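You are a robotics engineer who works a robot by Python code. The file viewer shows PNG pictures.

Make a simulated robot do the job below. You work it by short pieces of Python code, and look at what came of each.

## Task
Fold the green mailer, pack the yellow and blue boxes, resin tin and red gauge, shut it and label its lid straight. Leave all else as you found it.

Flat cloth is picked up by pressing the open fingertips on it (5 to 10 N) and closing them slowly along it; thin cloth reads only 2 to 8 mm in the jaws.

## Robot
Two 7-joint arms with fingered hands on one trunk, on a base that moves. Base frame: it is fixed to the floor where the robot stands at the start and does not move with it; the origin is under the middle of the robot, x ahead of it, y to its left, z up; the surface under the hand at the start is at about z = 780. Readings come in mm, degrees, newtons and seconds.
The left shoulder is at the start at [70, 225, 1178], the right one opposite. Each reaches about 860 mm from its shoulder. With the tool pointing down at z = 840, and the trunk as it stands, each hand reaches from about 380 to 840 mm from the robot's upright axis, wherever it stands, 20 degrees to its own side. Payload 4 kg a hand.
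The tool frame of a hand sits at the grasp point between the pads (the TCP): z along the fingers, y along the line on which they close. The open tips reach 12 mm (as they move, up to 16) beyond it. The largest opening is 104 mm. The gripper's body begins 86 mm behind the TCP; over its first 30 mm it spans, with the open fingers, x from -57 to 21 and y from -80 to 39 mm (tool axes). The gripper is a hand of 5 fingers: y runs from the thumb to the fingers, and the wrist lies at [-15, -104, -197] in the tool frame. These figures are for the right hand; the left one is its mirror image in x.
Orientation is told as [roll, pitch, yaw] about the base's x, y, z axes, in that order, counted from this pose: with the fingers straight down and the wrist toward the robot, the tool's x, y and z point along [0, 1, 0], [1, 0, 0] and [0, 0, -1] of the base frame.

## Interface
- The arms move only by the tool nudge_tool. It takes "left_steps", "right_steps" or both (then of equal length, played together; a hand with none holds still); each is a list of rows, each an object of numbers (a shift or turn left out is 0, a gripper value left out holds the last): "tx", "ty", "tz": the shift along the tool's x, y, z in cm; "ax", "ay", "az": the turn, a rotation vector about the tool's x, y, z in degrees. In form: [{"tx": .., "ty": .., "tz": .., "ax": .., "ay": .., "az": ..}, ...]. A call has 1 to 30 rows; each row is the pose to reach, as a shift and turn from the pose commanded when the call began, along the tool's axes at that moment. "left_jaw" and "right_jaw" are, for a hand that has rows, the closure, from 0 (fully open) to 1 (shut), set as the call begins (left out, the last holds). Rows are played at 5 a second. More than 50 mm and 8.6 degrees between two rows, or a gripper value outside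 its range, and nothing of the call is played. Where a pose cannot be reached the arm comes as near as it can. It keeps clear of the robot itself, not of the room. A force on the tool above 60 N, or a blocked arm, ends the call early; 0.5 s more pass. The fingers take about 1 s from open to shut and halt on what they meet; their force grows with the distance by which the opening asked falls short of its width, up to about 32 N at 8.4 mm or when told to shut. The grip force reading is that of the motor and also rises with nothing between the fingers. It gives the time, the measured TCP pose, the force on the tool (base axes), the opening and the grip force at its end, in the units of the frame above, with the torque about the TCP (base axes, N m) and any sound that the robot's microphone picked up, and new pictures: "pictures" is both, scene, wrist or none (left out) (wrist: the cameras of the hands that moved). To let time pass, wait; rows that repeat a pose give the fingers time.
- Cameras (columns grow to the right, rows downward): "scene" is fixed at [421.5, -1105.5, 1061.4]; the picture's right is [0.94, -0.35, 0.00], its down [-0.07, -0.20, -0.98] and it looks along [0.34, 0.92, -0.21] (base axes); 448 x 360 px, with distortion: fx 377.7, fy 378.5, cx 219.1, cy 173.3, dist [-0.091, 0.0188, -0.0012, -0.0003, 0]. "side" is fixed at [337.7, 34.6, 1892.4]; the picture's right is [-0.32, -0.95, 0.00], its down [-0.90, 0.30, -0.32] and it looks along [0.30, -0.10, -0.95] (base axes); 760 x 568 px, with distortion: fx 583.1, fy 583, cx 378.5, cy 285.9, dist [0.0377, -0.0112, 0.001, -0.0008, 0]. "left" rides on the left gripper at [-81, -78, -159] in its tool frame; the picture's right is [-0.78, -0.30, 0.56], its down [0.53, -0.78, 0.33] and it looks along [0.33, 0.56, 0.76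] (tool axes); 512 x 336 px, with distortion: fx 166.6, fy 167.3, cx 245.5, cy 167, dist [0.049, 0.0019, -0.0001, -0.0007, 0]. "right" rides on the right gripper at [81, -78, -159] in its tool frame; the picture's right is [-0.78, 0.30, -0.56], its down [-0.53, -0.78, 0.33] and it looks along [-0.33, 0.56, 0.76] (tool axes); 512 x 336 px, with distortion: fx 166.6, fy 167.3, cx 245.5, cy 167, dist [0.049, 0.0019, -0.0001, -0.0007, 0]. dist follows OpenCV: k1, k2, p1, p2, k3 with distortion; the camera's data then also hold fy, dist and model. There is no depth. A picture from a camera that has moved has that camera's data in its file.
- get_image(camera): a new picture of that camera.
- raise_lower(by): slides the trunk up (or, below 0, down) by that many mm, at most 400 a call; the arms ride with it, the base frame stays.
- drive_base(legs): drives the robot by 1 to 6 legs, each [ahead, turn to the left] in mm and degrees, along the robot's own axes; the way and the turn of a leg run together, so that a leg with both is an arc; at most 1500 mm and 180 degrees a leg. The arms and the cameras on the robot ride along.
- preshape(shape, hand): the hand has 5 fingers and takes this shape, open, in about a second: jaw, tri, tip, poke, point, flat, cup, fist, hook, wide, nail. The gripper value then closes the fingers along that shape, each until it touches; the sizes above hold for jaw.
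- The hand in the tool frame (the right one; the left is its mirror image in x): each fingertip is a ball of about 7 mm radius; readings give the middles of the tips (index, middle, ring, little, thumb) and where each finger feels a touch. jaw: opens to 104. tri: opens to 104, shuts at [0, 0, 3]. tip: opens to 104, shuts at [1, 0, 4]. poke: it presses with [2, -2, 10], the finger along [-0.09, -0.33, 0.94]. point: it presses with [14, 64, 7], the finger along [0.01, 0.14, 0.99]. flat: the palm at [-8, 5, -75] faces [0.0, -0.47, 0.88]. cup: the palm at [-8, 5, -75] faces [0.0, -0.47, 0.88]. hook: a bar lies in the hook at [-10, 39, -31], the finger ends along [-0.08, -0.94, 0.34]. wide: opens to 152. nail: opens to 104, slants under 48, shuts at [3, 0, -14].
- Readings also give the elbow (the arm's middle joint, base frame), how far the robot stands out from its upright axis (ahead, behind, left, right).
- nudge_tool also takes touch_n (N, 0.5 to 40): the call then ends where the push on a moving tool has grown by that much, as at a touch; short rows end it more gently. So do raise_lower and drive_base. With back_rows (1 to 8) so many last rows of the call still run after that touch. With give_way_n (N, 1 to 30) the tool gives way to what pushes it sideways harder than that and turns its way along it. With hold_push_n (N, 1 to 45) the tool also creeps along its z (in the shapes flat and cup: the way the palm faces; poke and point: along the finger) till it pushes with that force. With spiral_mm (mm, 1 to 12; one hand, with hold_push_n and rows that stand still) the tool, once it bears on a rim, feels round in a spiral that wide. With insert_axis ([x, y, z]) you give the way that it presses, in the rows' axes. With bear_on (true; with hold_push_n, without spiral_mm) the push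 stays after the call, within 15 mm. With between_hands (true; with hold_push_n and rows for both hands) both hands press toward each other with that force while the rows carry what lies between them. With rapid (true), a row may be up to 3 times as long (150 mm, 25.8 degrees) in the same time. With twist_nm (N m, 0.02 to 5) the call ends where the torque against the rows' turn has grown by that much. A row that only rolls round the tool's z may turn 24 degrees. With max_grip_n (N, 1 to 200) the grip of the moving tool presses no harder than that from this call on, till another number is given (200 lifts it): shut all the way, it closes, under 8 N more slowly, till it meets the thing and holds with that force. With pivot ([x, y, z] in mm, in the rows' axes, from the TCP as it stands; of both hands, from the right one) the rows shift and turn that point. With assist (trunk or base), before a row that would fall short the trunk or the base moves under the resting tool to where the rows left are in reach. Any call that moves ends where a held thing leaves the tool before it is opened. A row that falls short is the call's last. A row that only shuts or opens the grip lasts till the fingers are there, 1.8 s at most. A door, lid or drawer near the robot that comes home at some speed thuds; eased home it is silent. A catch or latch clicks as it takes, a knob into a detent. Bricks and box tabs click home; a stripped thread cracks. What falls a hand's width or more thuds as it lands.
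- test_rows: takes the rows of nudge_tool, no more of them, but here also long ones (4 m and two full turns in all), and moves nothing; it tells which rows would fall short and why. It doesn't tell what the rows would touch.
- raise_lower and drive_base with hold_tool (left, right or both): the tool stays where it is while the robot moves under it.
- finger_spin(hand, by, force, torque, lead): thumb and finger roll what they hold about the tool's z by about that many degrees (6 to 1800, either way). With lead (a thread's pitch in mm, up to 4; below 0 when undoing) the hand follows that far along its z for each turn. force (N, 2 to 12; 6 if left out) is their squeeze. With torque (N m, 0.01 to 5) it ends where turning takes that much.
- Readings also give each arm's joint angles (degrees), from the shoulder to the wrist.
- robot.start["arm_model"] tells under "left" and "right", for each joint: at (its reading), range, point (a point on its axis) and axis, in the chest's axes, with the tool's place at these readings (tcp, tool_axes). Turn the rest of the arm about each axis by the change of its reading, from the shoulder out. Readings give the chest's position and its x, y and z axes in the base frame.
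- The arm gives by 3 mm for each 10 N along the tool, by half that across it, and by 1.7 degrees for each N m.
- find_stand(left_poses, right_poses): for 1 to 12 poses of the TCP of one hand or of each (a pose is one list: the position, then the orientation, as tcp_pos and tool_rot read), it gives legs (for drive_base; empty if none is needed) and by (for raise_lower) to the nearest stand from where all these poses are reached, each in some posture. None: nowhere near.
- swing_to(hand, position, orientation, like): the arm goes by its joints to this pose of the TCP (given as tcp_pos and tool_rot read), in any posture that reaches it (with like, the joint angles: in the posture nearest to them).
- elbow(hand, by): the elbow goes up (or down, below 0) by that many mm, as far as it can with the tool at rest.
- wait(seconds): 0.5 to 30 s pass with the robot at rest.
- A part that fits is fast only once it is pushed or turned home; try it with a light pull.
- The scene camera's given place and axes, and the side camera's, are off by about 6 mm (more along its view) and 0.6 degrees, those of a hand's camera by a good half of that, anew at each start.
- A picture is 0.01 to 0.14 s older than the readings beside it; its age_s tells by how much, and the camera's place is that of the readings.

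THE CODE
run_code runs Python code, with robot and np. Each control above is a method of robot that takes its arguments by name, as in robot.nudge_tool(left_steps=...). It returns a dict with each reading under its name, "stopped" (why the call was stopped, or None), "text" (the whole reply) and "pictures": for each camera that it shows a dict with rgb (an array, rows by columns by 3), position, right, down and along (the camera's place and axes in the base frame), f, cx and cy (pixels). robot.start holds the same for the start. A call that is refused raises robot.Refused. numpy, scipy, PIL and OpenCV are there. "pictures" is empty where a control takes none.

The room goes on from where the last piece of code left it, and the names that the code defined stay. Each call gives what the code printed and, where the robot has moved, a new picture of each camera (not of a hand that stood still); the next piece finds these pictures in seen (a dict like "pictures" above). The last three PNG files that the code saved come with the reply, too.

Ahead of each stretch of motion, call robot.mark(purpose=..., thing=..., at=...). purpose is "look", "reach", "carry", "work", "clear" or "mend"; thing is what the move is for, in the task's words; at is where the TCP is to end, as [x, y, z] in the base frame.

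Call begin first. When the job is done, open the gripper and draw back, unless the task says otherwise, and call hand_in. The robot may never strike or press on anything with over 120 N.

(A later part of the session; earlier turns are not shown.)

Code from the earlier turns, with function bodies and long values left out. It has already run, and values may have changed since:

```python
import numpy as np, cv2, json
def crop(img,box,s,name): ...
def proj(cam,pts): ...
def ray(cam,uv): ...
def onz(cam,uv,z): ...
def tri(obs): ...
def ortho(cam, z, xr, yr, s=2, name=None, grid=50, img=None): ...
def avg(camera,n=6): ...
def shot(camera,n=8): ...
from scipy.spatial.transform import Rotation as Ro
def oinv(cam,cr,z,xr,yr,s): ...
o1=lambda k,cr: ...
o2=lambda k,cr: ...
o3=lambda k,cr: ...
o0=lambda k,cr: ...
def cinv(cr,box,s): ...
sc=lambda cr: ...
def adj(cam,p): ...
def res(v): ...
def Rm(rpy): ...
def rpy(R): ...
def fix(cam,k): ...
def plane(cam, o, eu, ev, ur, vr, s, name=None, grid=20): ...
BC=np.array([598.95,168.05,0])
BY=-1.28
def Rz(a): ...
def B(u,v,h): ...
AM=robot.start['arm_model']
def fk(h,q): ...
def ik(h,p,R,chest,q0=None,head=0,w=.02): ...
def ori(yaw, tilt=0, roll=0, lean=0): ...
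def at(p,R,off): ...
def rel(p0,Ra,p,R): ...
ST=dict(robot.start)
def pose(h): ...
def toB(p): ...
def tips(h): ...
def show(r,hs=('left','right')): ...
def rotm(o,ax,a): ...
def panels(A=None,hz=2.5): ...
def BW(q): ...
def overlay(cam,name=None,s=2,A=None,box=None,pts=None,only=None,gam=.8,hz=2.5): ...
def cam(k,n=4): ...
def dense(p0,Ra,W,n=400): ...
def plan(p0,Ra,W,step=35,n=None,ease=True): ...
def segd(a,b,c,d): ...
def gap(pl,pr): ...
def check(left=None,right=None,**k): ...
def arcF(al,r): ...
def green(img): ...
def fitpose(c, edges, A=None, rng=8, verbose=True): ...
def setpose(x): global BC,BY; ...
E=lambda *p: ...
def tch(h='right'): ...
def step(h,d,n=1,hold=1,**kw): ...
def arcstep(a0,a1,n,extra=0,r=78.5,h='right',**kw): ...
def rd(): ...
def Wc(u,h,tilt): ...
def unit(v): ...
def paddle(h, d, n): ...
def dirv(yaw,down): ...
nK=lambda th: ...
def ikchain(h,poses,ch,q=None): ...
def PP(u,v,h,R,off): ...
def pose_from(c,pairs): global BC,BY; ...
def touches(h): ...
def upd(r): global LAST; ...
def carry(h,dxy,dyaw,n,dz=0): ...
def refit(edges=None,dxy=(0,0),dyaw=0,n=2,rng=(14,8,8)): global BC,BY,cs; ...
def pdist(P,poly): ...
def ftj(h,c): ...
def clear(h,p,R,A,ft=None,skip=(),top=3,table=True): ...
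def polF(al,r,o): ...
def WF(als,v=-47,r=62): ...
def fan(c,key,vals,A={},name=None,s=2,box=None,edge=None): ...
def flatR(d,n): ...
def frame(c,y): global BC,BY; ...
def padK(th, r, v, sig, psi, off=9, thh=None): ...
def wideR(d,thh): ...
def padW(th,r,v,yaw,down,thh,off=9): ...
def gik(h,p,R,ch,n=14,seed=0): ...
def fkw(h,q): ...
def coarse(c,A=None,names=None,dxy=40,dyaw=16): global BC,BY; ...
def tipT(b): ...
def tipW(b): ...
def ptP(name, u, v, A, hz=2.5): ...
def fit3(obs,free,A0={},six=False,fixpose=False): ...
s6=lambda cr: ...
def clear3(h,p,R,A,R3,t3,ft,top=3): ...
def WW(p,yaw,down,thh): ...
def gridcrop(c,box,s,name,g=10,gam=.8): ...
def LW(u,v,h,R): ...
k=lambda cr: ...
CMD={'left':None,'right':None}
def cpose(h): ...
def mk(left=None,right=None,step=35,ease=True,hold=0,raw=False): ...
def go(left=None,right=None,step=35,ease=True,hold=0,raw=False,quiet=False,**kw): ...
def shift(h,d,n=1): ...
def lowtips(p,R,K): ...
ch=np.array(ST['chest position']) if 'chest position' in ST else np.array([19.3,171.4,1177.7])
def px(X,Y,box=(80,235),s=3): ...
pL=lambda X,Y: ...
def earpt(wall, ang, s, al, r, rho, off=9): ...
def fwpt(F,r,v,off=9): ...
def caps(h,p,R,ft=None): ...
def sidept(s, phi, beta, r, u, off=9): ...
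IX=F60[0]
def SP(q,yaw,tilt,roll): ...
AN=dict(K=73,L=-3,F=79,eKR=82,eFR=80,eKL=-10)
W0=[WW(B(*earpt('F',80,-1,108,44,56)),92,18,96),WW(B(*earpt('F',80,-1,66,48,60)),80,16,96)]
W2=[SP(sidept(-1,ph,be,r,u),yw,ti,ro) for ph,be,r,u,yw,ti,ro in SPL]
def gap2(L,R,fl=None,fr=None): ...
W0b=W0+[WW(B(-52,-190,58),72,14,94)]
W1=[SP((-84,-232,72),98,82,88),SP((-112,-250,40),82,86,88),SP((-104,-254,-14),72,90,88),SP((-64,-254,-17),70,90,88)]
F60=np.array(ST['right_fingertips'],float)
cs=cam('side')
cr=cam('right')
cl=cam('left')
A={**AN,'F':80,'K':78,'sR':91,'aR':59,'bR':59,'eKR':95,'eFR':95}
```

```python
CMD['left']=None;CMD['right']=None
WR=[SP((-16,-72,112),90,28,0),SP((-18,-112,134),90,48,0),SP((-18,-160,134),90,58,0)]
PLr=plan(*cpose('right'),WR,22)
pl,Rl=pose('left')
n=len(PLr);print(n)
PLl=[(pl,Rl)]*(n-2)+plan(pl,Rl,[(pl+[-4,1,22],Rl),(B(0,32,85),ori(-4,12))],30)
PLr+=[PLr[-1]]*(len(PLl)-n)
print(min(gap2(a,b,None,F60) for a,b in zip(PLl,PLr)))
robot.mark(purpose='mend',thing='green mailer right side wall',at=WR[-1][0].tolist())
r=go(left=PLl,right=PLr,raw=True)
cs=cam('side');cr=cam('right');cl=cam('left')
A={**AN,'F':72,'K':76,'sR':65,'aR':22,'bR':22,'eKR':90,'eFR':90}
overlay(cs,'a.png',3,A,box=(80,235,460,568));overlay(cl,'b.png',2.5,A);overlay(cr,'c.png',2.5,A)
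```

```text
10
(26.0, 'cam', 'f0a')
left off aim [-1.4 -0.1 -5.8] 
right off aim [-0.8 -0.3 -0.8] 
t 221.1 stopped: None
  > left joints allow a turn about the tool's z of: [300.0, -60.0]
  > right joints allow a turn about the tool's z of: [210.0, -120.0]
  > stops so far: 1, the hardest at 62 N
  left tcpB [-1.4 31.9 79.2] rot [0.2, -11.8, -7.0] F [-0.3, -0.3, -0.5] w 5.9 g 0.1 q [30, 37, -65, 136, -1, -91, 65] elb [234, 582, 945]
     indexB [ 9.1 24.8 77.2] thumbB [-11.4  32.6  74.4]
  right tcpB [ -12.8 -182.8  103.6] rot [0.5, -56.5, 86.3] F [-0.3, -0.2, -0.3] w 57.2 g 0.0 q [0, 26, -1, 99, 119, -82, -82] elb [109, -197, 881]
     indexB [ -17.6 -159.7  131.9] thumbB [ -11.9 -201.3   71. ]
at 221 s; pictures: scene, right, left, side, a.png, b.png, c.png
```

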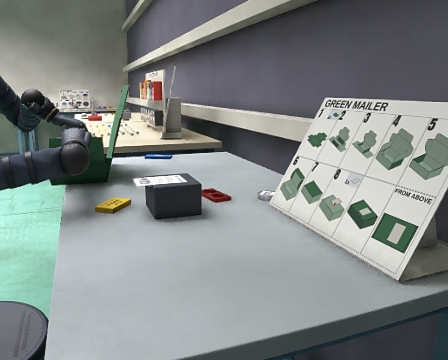

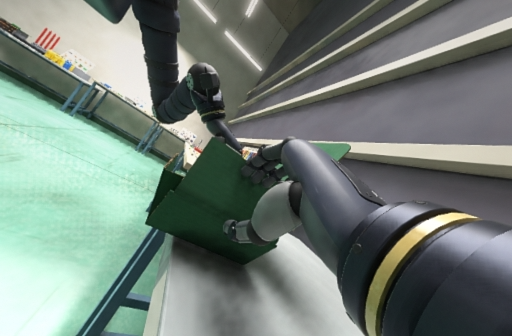

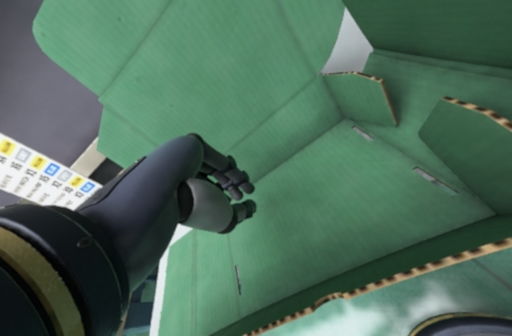

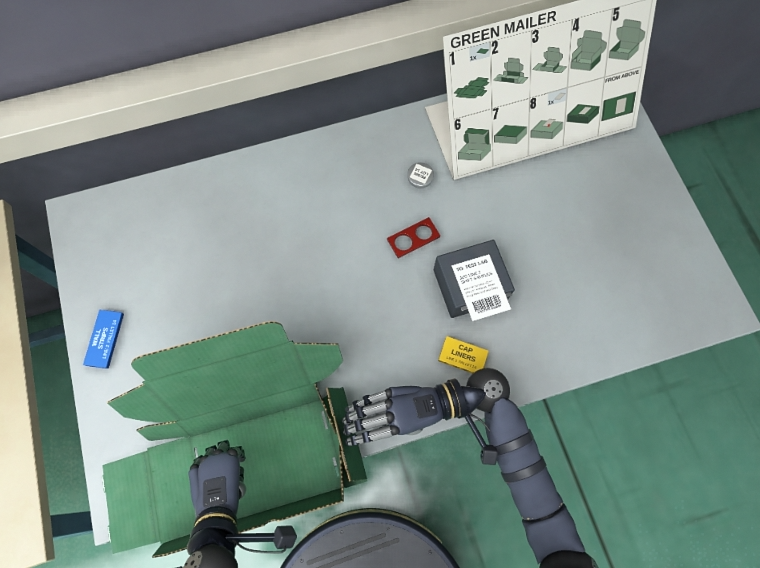

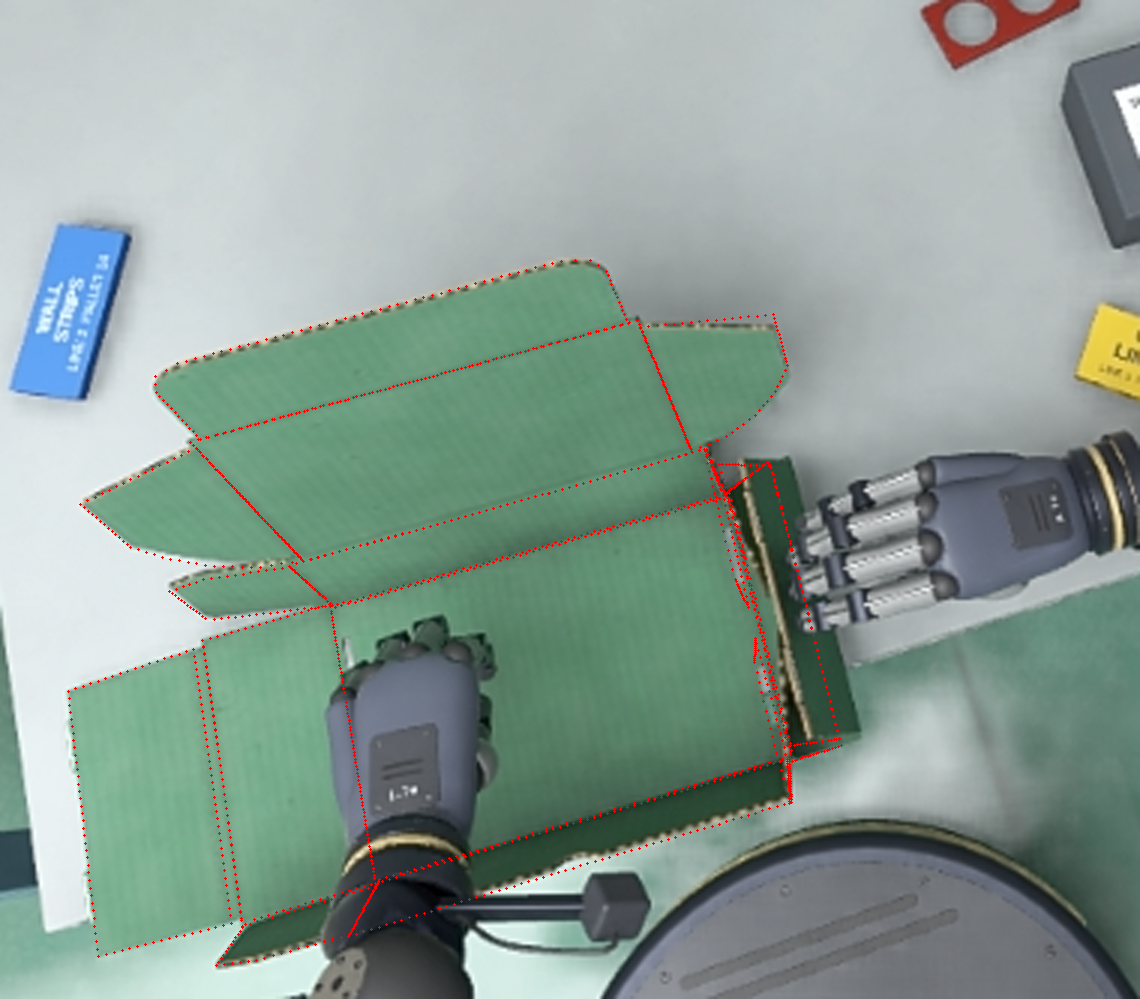

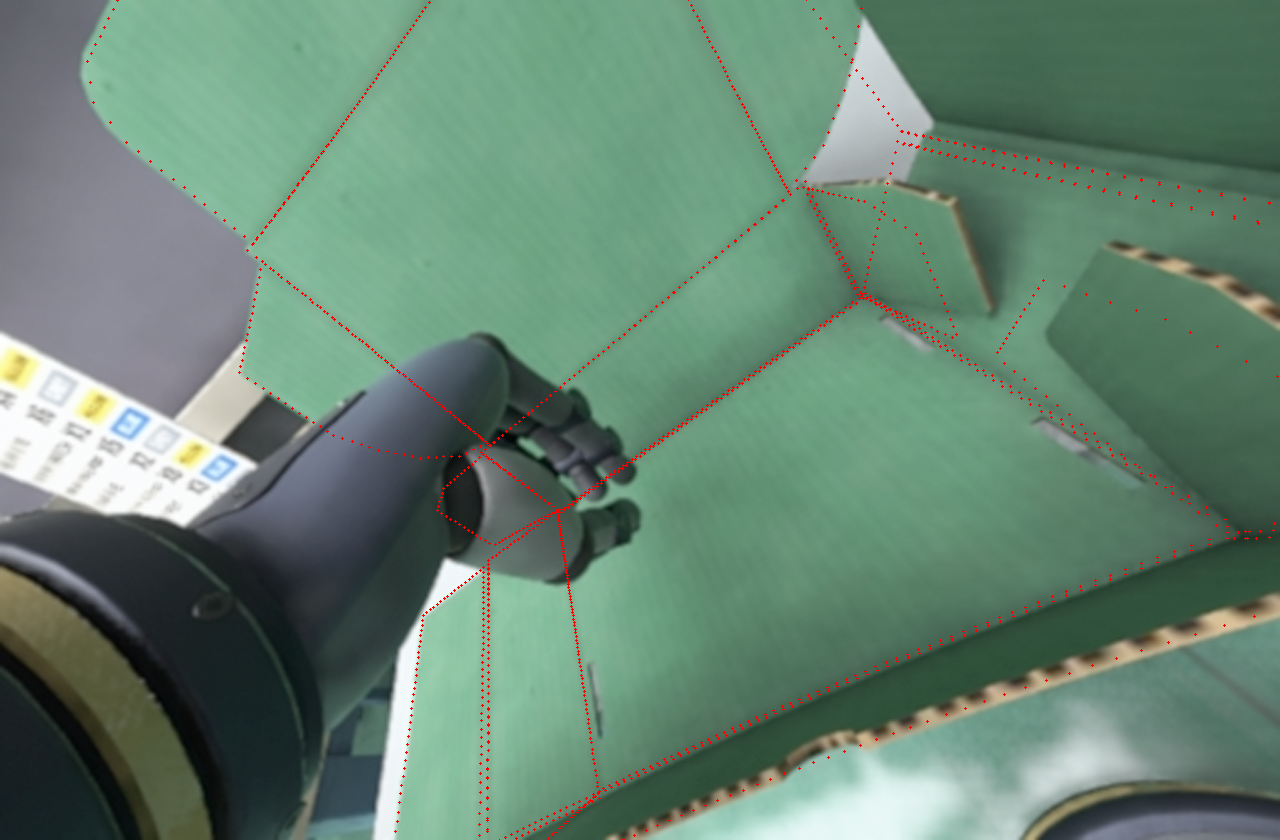

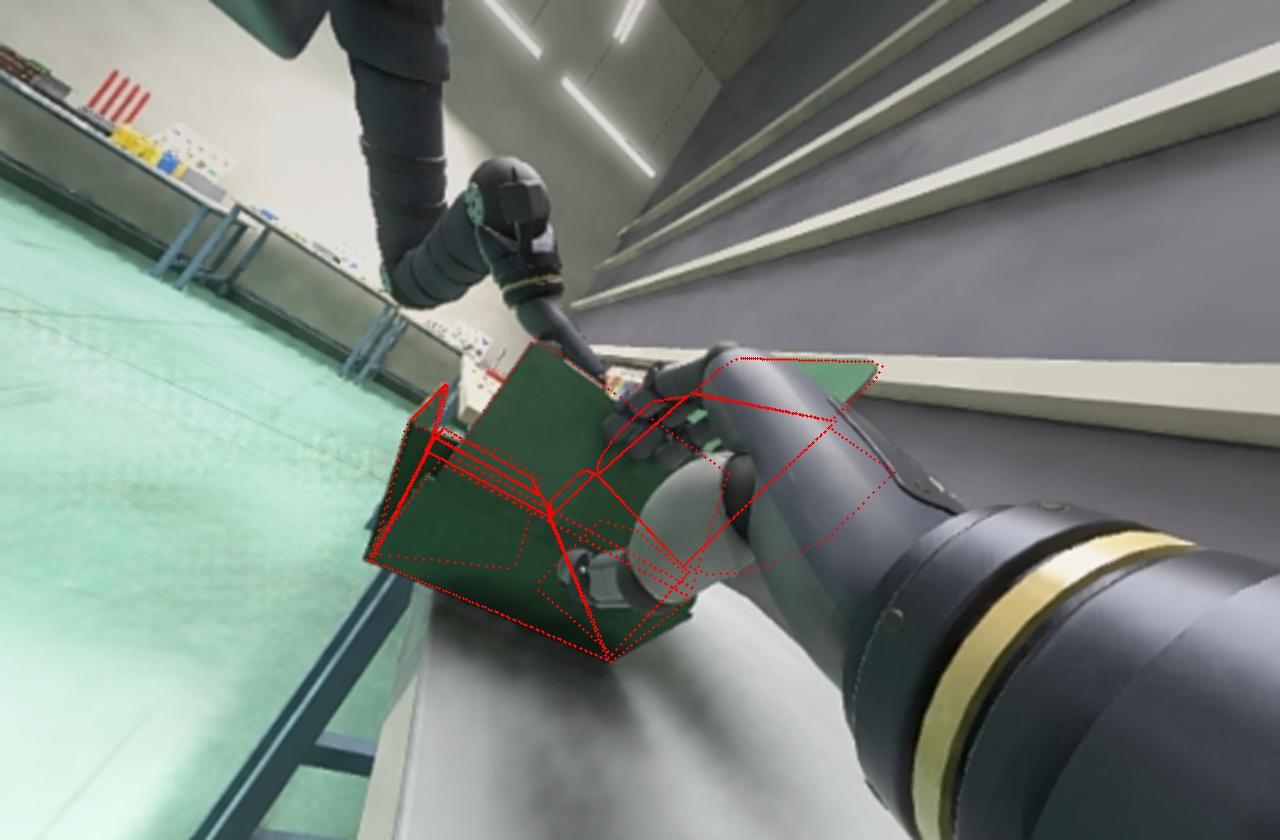

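```python
print(AM['left']['range'])
def FWp(F,r,v,tilt,off=0): return (B(*fwpt(F,r,v,off)),ori(0,tilt))
WLp=[(B(-50,35,105),ori(-2,18)),FWp(73,105,36,20,-3),FWp(73,60,36,18,-3),FWp(73,22,36,16,-1),FWp(90,22,36,-12)]
for d in ((0,0,0),(0,0,90),(0,0,130),(-60,0,70),(-100,0,0)):
    print(d);ikchain('left',list(enumerate(WLp)),ch+np.array(d))
print('right');ikchain('right',list(enumerate(W2[3:]+[(B(-10,-123,30),ori(90,0))])),ch+[0,0,110])
```

```text
[[-66.0, 170.0], [-23.0, 147.0], [-147.0, 147.0], [2.0, 144.0], [-164.0, 164.0], [-115.0, 115.0], [-172.0, 172.0]]
(0, 0, 0)
0 [  32.   36.  -77.  143.  -14. -101.   73.] 15.5 elbow [240. 575. 947.] wrist [ 238.  276. 1032.]
1 [  29.   30.  -95.  143.  -37. -114.   77.] 36.7 elbow [229. 543. 919.] wrist [ 165.  251. 1002.]
2 [  34.   39.  -97.  143.  -27. -103.   87.] 7.0 elbow [236. 587. 954.] wrist [184. 282. 989.]
3 [ 33.  41. -96. 138. -24. -96.  90.] 0.0 elbow [231. 597. 959.] wrist [198. 288. 963.]
4 [ 41.  39. -78. 134.  24. -96.  81.] 0.0 elbow [267. 589. 980.] wrist [ 297.  282. 1018.]
(0, 0, 90)
0 [ 18.  41. -75. 134. -26. -83.  76.] 0.0 elbow [ 174.  595. 1020.] wrist [ 230.  291. 1040.]
1 [ 10.  41. -82. 137. -41. -88.  80.] 0.0 elbow [ 136.  598. 1012.] wrist [ 165.  289. 1032.]
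2 [ 11.  41. -81. 130. -38. -82.  84.] 0.0 elbow [ 140.  596. 1011.] wrist [184. 288. 995.]
3 [ 11.  39. -80. 123. -36. -78.  86.] 0.0 elbow [ 144.  590. 1007.] wrist [198. 288. 963.]
4 [ 22.  37. -70. 122.   9. -85.  71.] 0.0 elbow [ 198.  577. 1016.] wrist [ 297.  282. 1018.]
(0, 0, 130)
0 [ 16.  40. -77. 127. -30. -78.  81.] 0.0 elbow [ 165.  594. 1056.] wrist [ 230.  291. 1040.]
1 [  8.  41. -82. 130. -43. -83.  85.] 0.0 elbow [ 129.  597. 1050.] wrist [ 165.  289. 1032.]
2 [  9.  40. -81. 122. -41. -77.  88.] 0.0 elbow [ 134.  591. 1046.] wrist [184. 288. 995.]
3 [ 10.  38. -81. 115. -39. -73.  91.] 0.0 elbow [ 139.  582. 1041.] wrist [198. 288. 963.]
4 [ 22.  36. -73. 115.   7. -79.  73.] 0.0 elbow [ 195.  574. 1052.] wrist [ 297.  282. 1018.]
(-60, 0, 70)
0 [ 25.  39. -69. 130. -15. -80.  72.] 0.0 elbow [ 146.  588. 1008.] wrist [ 230.  291. 1040.]
1 [ 17.  40. -74. 136. -28. -86.  76.] 0.0 elbow [111. 593. 997.] wrist [ 165.  289. 1032.]
2 [ 17.  39. -74. 128. -27. -80.  79.] 0.0 elbow [111. 590. 995.] wrist [184. 288. 995.]
3 [ 17.  38. -74. 121. -26. -75.  81.] 0.0 elbow [112. 585. 991.] wrist [198. 288. 963.]
4 [ 28.  34. -65. 116.  17. -85.  65.] 0.0 elbow [ 168.  565. 1002.] wrist [ 297.  282. 1018.]
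(-100, 0, 0)
0 [ 34.  37. -62. 132.  -2. -87.  65.] 0.0 elbow [149. 578. 956.] wrist [ 230.  291. 1040.]
1 [ 28.  38. -67. 141. -14. -93.  69.] 0.0 elbow [120. 583. 941.] wrist [ 165.  289. 1032.]
2 [ 26.  38. -68. 134. -14. -86.  71.] 0.0 elbow [112. 585. 939.] wrist [184. 288. 995.]
3 [ 25.  38. -69. 127. -14. -81.  73.] 0.0 elbow [108. 584. 935.] wrist [198. 288. 963.]
4 [ 35.  31. -58. 117.  25. -94.  59.] 0.0 elbow [162. 553. 947.] wrist [ 297.  282. 1018.]
right
0 [-12.  16.   4.  82. 125. -78. -88.] 0.0 elbow [  39. -145.  974.] wrist [ 324. -180.  856.]
1 [   0.   17.   -4.   77.  118.  -87. -100.] 0.0 elbow [ 110. -147.  972.] wrist [ 408. -153.  885.]
2 [  2.  16.  -7.  82. 112. -83. -99.] 0.0 elbow [ 118. -145.  972.] wrist [ 422. -128.  909.]
3 [  2.  17. -11.  87. 103. -77. -93.] 0.0 elbow [ 118. -149.  974.] wrist [ 423. -104.  935.]
4 [  3.  19. -15.  92.  93. -73. -85.] 0.0 elbow [ 122. -155.  976.] wrist [424. -83. 959.]
5 [  4.  20. -19.  97.  81. -72. -75.] 0.0 elbow [ 131. -162.  979.] wrist [425. -62. 985.]
6 [  9.  19. -27. 102.  59. -76. -59.] 0.0 elbow [ 156. -153.  981.] wrist [ 428.   -7. 1021.]
7 [ 10.  20. -30.  99.  53. -77. -57.] 0.0 elbow [ 161. -157.  983.] wrist [ 430.   -3. 1007.]
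at 221 s; pictures: none, as the robot has not moved
```

```python
robot.mark(purpose='reach',thing='green mailer front wall',at=FWp(73,50,36,17)[0].tolist())
r=upd(robot.raise_lower(by=110,hold_tool='both'));show(r)
r=upd(robot.preshape(shape='tri',hand='left'));print(ST['left_fingertips'])
ch=np.array(r['chest position']) if 'chest position' in r else ch+[0,0,110];print(ch)
AN=dict(K=76,L=-3,F=73,eKR=73,eFR=72,eKL=-10,sR=52,aR=27,bR=27,wR=7)
WLp=[(B(-25,34,112),ori(-2,14)),(B(-80,36,112),ori(0,16)),FWp(73,92,36,17),FWp(73,50,36,17)]
FL=np.array(ST['left_fingertips'])
PL=check(left=WLp,step=30)
for pp,RR in PL['left']: print(toB(pp).round(0),clear('left',pp,RR,AN,ft=FL*[1,.7,1],top=2))
```

```text
t 223.2 stopped: None
  > right_touch: [[9.6, 38.7, 11.9], -, -, -, -]
  > stops so far: 1, the hardest at 62 N
  left tcpB [-1.4 32.1 79.4] rot [0.2, -11.8, -7.0] F [0.2, 0.0, 0.4] w 5.9 g 0.0 q [22, 38, -71, 122, -13, -74, 72] elb [201, 583, 1034]
     indexB [ 9.1 25.  77.4] thumbB [-11.4  32.8  74.6]
  right tcpB [ -12.7 -182.9  103.4] rot [0.5, -56.8, 86.5] F [0.7, -1.0, 0.4] w 57.2 g 0.2 q [1, 21, -4, 79, 116, -88, -101] elb [116, -171, 981]
     indexB [ -17.6 -160.   131.8] thumbB [ -11.8 -201.2   70.7]
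[[-9.5, 55.4, 3.5], [8.8, 57.9, 5.3], [25.7, -7.3, -52.5], [36.3, -8.8, -57.3], [0.4, -57.9, 2.1]]
[  20.1  171.8 1287.2]
rows 7 hand gap (153.8, 'cam', 'f0a')
every row is in reach
left fingertips at the last pose, as now bent (base frame): [[398.0, 253.0, 841.0], [401.0, 271.0, 842.0], [322.0, 291.0, 878.0], [319.0, 303.0, 882.0], [287.0, 269.0, 809.0]]
[-7. 33. 94.] [(47.0, 'thumb', 'F'), (59.4, 'f1b', 'K')]
[-28.  34. 112.] [(34.5, 'thumb', 'F'), (67.3, 'thumb0', 'F')]
[-57.  35. 112.] [(15.3, 'thumb', 'F'), (61.6, 'thumb0', 'F')]
[-87.  36. 111.] [(20.8, 'thumb', 'F'), (60.5, 'f0b', 'F')]
[-108.   36.   91.] [(32.1, 'thumb', 'F'), (32.2, 'f0b', 'F')]
[-103.   36.   62.] [(20.9, 'f2b', 'F'), (21.2, 'f3a', 'F')]
[-96.  36.  49.] [(10.3, 'f2b', 'F'), (12.7, 'f3b', 'F')]
at 224 s; pictures: scene, left, side
```

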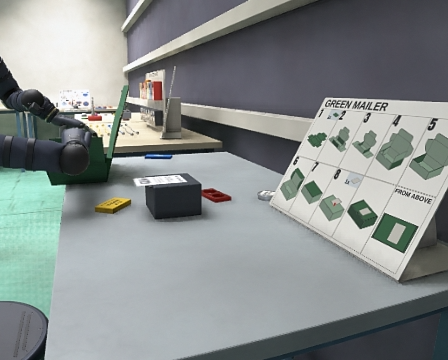

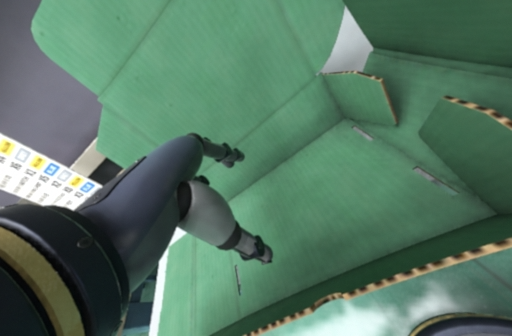

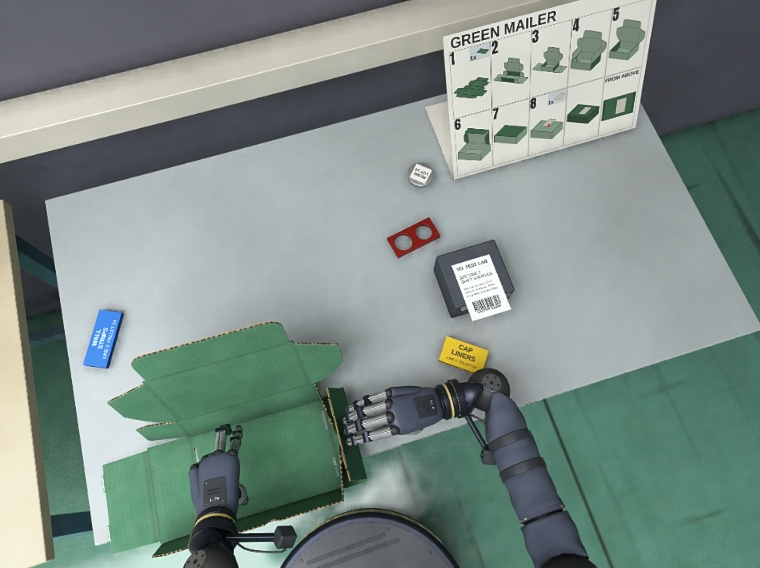

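```python
WLp=[(B(-25,34,108),ori(-2,14)),(B(-82,36,108),ori(0,16)),FWp(73,90,36,17),FWp(73,55,36,17)]
r=go(left=WLp,step=32,left_jaw=0.55,quiet=True)
cl=cam('left');overlay(cl,'b.png',2.5,AN)
r=upd(robot.nudge_tool(left_steps=[{}],left_jaw=1));show(r,('left',));print(touches('left'))
cs=cam('side');overlay(cs,'a.png',3,AN,box=(80,235,460,568))
```

```text
t 230.3 stopped: None
  > left_touch: [[-5.7, 0.6, 2.7], [7.2, -0.8, 3.3], -, -, [0.3, -2.9, 2.7]]
  > left joints allow a turn about the tool's z of: [120.0, -100.0]
  > stops so far: 1, the hardest at 62 N
  left tcpB [-97.2  37.   53.3] rot [0.2, -17.1, -3.3] F [0.1, 0.2, -0.7] w 0.2 g 31.8 q [8, 40, -80, 125, -39, -78, 85] elb [133, 594, 1023]
     indexB [-92.8  31.   51.6] thumbB [-104.5   36.6   49.2]
[(0, [-95.8, 31.3, 50.9]), (1, [-96.9, 44.2, 49.9]), (4, [-99.1, 37.3, 49.9])]
at 230 s; pictures: scene, left, side, b.png, a.png
```

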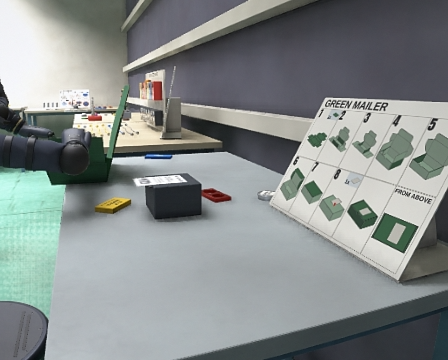

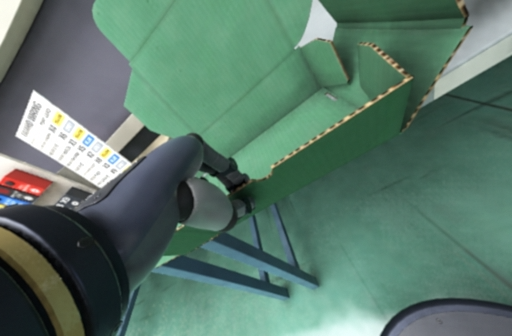

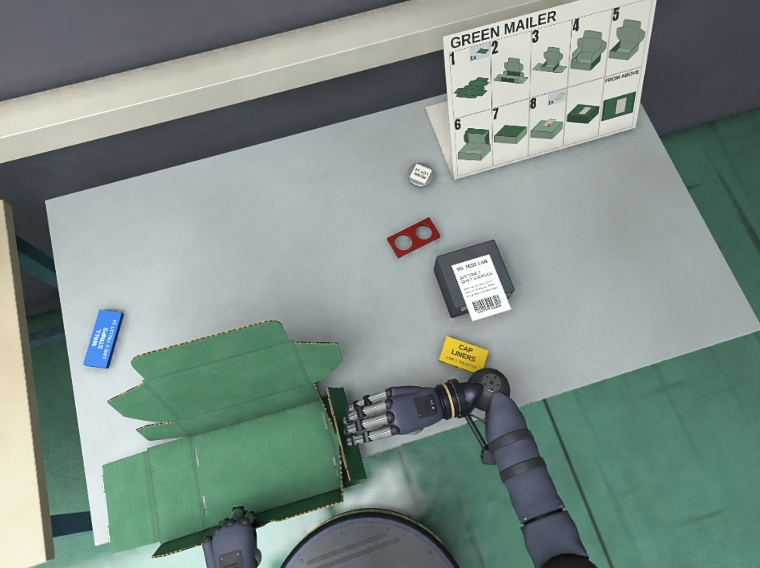

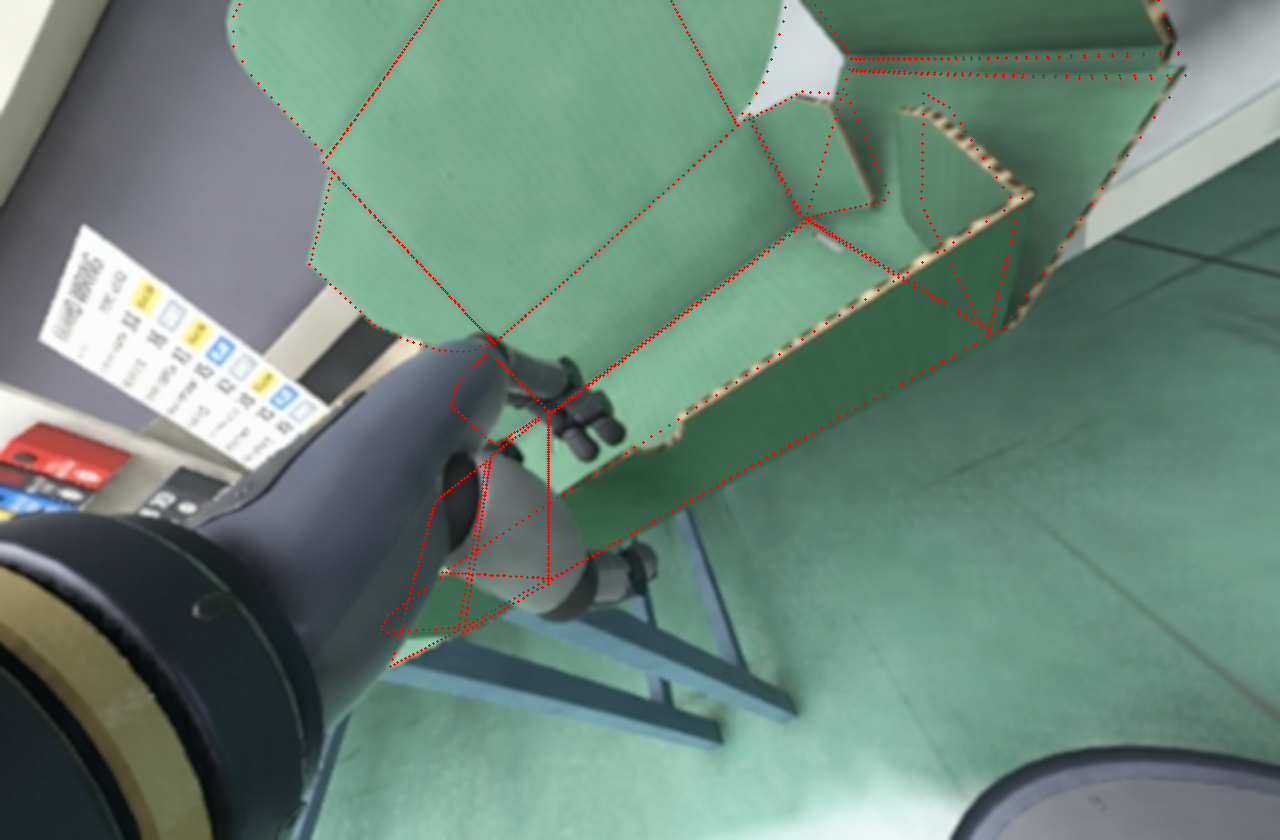

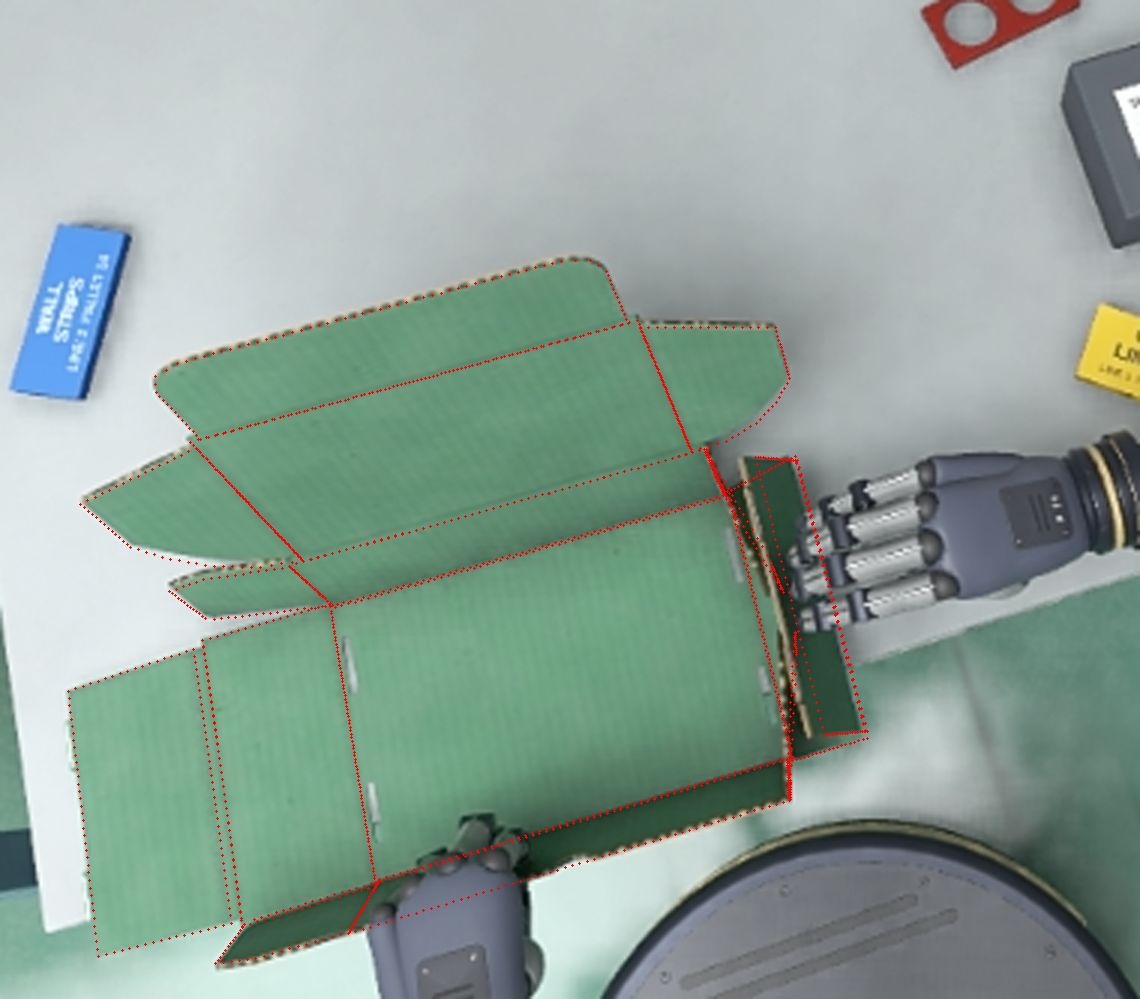

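```python
pl,Rl=pose('left');pr,Rr=pose('right');du=Rz(BY)@np.array([1.,0,0]);dv=Rz(BY)@np.array([0,1.,0])
S=[4,14,27,40,49,53]
PLl=[(pl+du*s,Rl) for s in S]+[(pl+du*53+Rl[:,2]*d,Rl) for d in (2.5,5,5,5)]
PLr=[(pr+du*s-dv*min(8,s*2),Rr) for s in S];PLr+=[PLr[-1]]*4
robot.mark(purpose='work',thing='green mailer',at=PLl[-1][0].tolist())
r=go(left=PLl,right=PLr,raw=True);print(touches('left'))
cs=cam('side');cl=cam('left');cr=cam('right')
ED_B=[((79,209.5,2.5),(75.5,285,2.5)),((25,285,2.5),(-25,285,2.5)),((-75.5,285,2.5),(-79,209.5,2.5))]
refit(ED_B,dxy=(du*53)[:2],n=4,rng=(10,8,8))
overlay(cs,'a.png',3,AN,box=(80,235,460,568));overlay(cl,'b.png',2.5,AN);overlay(cr,'c.png',2.5,AN)
```

```text
left off aim [-0.2  0.1  3.7] CMD kept
right off aim [-1.1 -0.3  0.7] 
t 233.3 stopped: None
  > left_touch: [[-9.3, -0.6, 3.4], [8.3, -1.4, 2.7], -, -, [0.4, -3.7, 2.5]]
  > left joints allow a turn about the tool's z of: [110.0, -100.0]
  > right joints allow a turn about the tool's z of: [80.0, -80.0]
  > stops so far: 1, the hardest at 62 N
  left tcpB [-42.9  37.1  52.2] rot [-0.1, -17.3, -3.2] F [-3.2, 1.6, 10.4] w 0.1 g 31.9 q [14, 38, -76, 121, -31, -75, 83] elb [162, 587, 1025]
     indexB [-38.2  27.5  50.9] thumbB [-48.2  37.7  47.9]
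  right tcpB [  39.4 -191.2  104.4] rot [0.4, -56.6, 86.6] F [-0.3, -0.5, 0.1] w 57.2 g 0.1 q [12, 20, -6, 66, 115, -91, -102] elb [170, -168, 989]
     indexB [  34.5 -168.2  132.7] thumbB [  40.4 -209.6   71.7]
[(0, [-42.5, 27.8, 48.8]), (1, [-43.4, 45.4, 49.2]), (4, [-45.7, 37.5, 48.7])]
du,dv [ 0.28 -0.38] dyaw -1.29 n 18 rms 0.44
du,dv [-1.09 -0.19] dyaw -0.47 n 27 rms 0.25
pose [489.1 224.9   0. ] -0.29 table edge u -96.3 -99.3
at 233 s; pictures: scene, right, left, side, a.png, b.png, c.png
```

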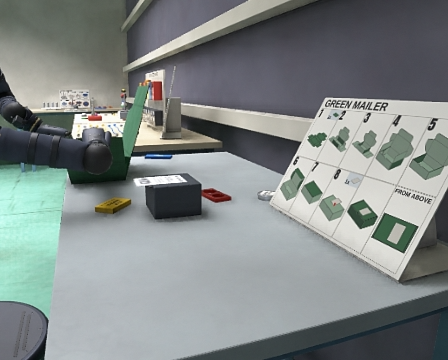

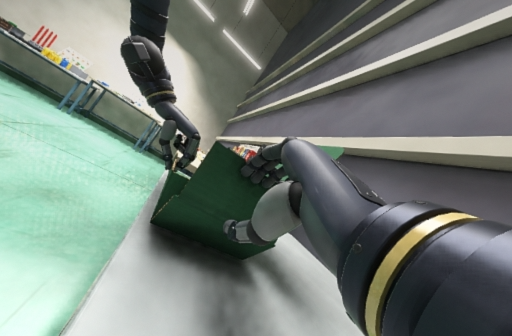

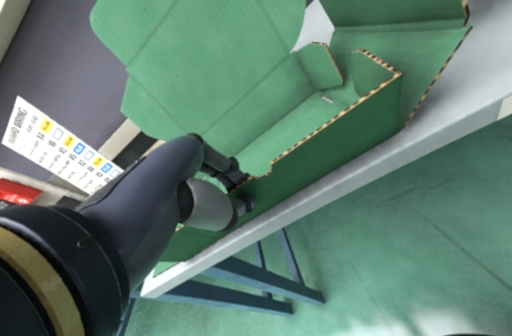

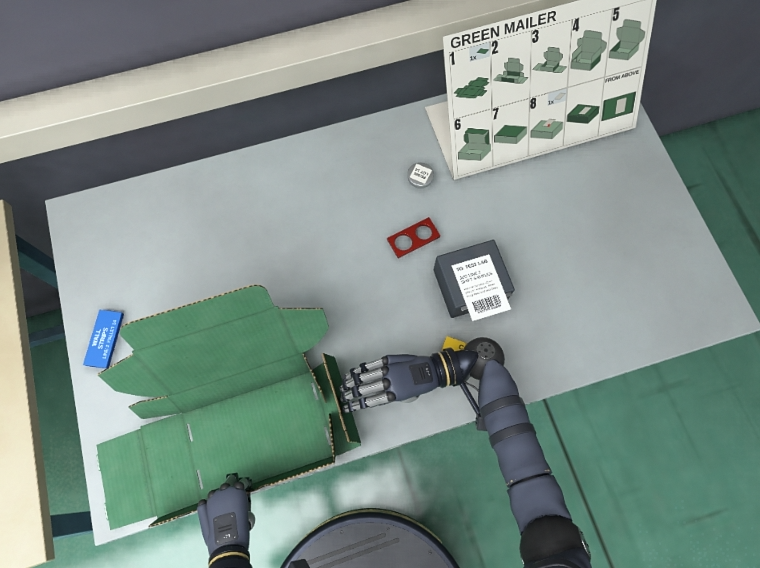

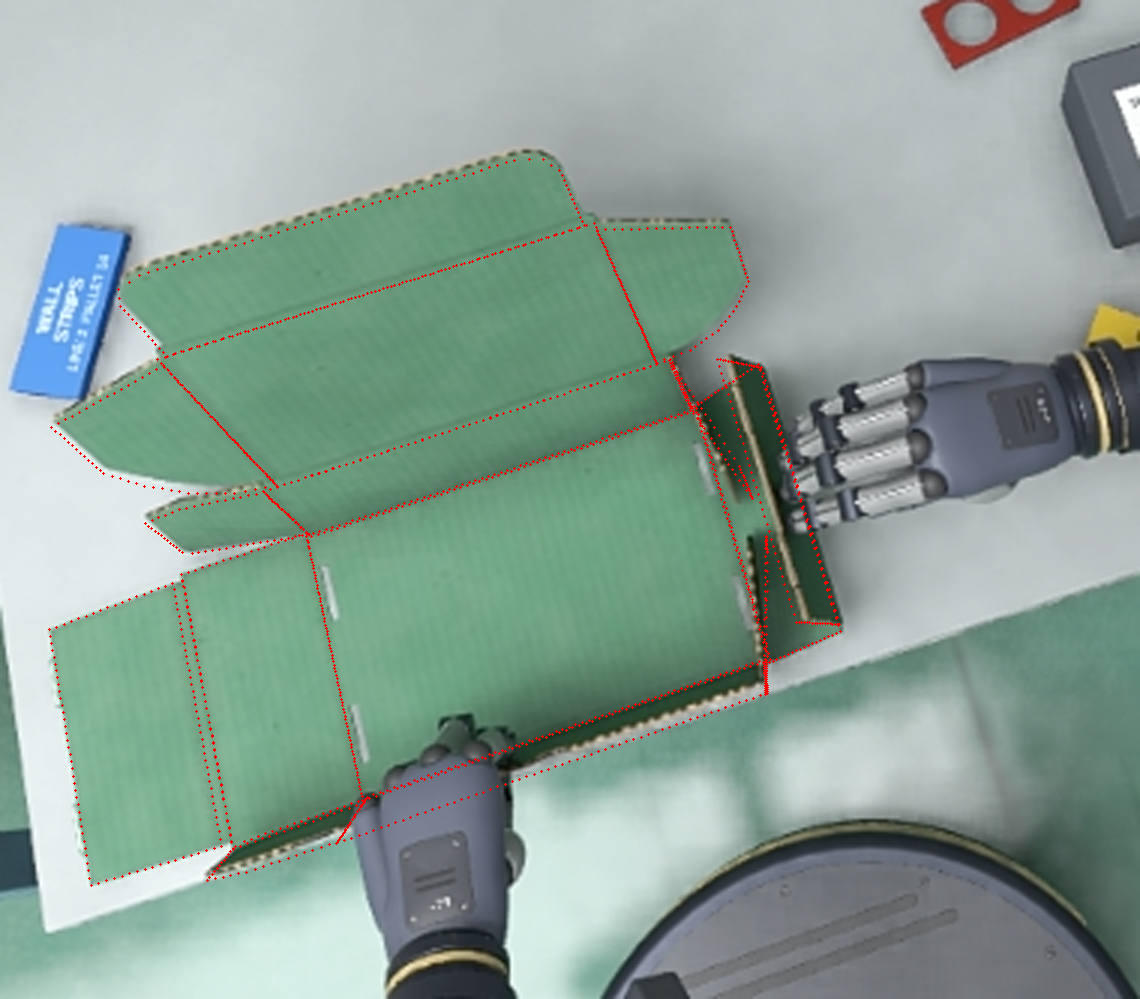

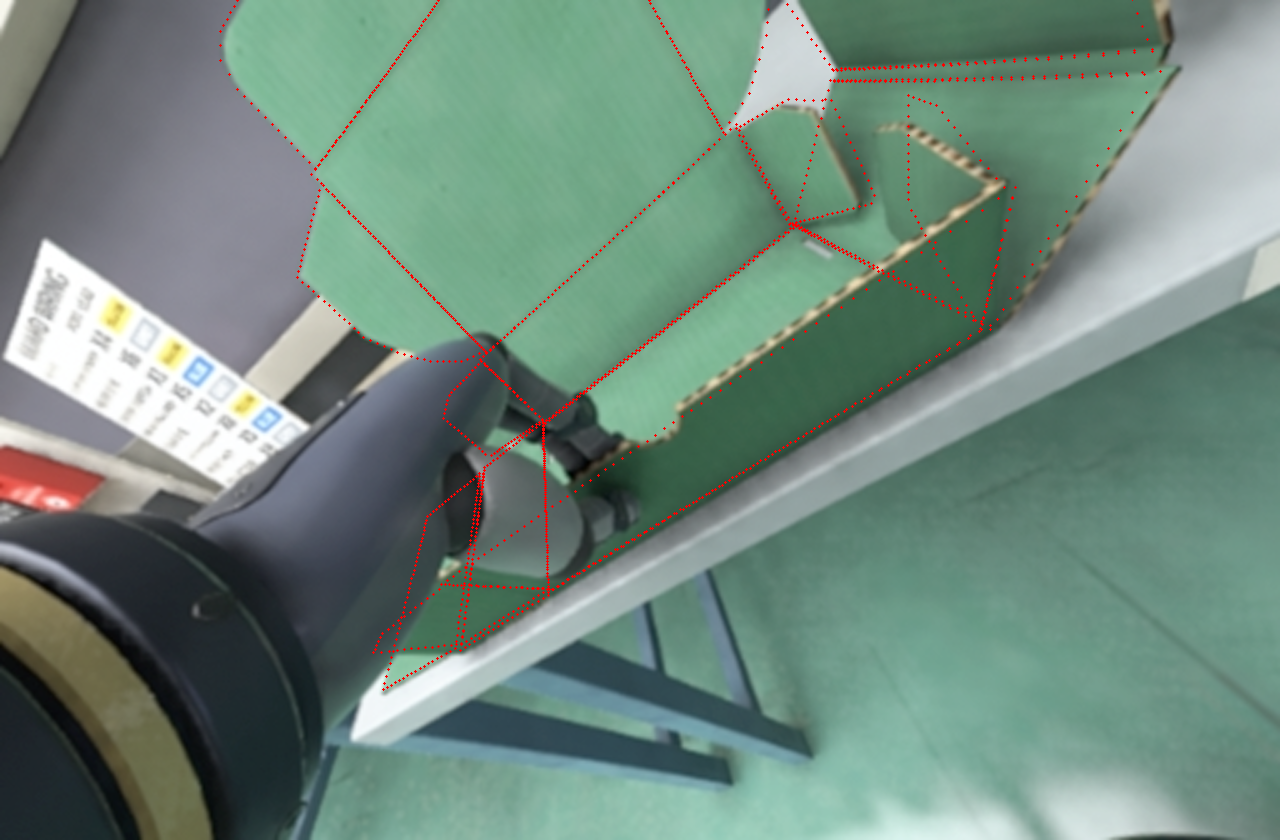

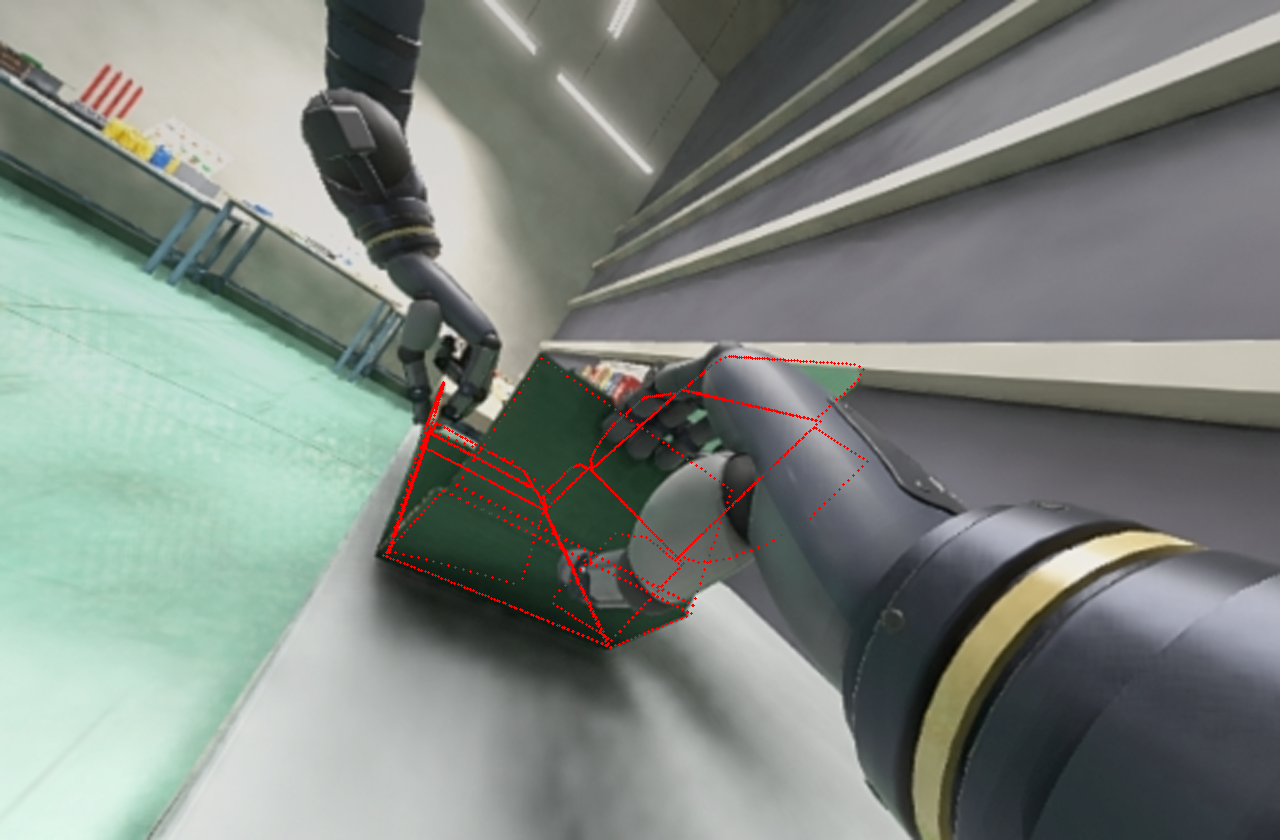

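```python
frame(BC[:2]+[-0.6,0],-0.6)
T=touches('left');print(T)
cp=(np.array(T[2][1])+(np.array(T[0][1])+np.array(T[1][1]))/2)/2
Fn=np.degrees(np.arctan2(cp[2]-1.25,-(cp[0]+81)));print('F',Fn)
pl,Rl=cpose('left');ax=Rz(BY)@np.array([0,1.,0]);piv=B(-81,37,1.25)
def arc(d,dyaw=0):
    Q=Ro.from_rotvec(ax*np.radians(d)).as_matrix();return piv+Q@(pl-piv),Rz(dyaw)@Q@Rl
D=90.5-Fn
PLl=[arc(D*f,2.4*f) for f in (.15,.4,.65,.88,1,1)]
SPL=[(68,58,54,-18,90,52,0),(84,62,52,-18,90,45,0),(89,70,52,-18,90,39,0)]
WR=[SP(sidept(-1,ph,be,r,u),yw,ti,ro) for ph,be,r,u,yw,ti,ro in SPL]
for w in WR: print(toB(w[0]+w[1]@IX).round(),toB(w[0]+w[1]@F60[4]).round())
PLr=[pose('right')]*4+plan(*pose('right'),WR,16);PLl+=[PLl[-1]]*(len(PLr)-len(PLl))
print(min(gap2(a,b,None,F60) for a,b in zip(PLl,PLr)))
robot.mark(purpose='work',thing='green mailer right side wall',at=WR[-1][0].tolist())
r=go(left=PLl,right=PLr,raw=True,hold=1);print(touches('left'),touches('right'))
cs=cam('side');cl=cam('left');cr=cam('right')
A={**AN,'F':90,'K':75,'sR':89,'aR':35,'bR':35,'eKR':90,'eFR':90}
overlay(cs,'a.png',4,A,box=(180,290,420,520));overlay(cl,'b.png',2.5,A);overlay(cr,'c.png',2.5,A)
```

```text
[(0, [-93.0, 28.3, 48.8]), (1, [-93.2, 45.9, 49.2]), (4, [-95.8, 38.1, 48.7])]
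F 74.22166990854713
[ -18. -130.  128.] [ -12. -176.   70.]
[-18. -93. 120.] [ -12. -146.   69.]
[-18. -79. 111.] [ -12. -136.   65.]
(90.6, 'f0a', 'f0b')
left off aim [-0.8 -2.1  2.7] CMD kept
right off aim [ 1.6 -2.4 -0.1] 
t 236.2 stopped: None
  > left_touch: [[-6.7, -0.1, 2.7], [8.7, -1.2, 3.2], -, -, [-0.1, -2.7, 1.6]]
  > right_touch: [-, [-9.0, 35.5, 12.3], -, -, -]
  > left joints allow a turn about the tool's z of: [270.0, -70.0]
  > right joints allow a turn about the tool's z of: [120.0, -110.0]
  > stops so far: 1, the hardest at 62 N
  left tcpB [-79.9  35.3  52.6] rot [-0.7, -0.9, -1.0] F [-1.6, -0.9, 6.2] w 0.1 g 32.2 q [21, 36, -69, 120, -4, -80, 73] elb [196, 572, 1030]
     indexB [-76.6  28.2  49.8] thumbB [-88.1  35.4  51.5]
  right tcpB [ -10.4 -112.    90. ] rot [0.1, -39.5, 89.3] F [0.9, -1.8, 2.3] w 57.3 g 0.1 q [14, 18, -17, 79, 98, -77, -89] elb [183, -153, 989]
     indexB [-15.4 -81.7 110.3] thumbB [  -9.3 -139.2   64.2]
[(0, [-80.0, 28.6, 50.0]), (1, [-81.0, 44.0, 49.3]), (4, [-82.6, 35.2, 51.0])] [(1, [-1.3, -76.8, 103.1])]
at 236 s; pictures: scene, right, left, side, a.png, b.png, c.png
```

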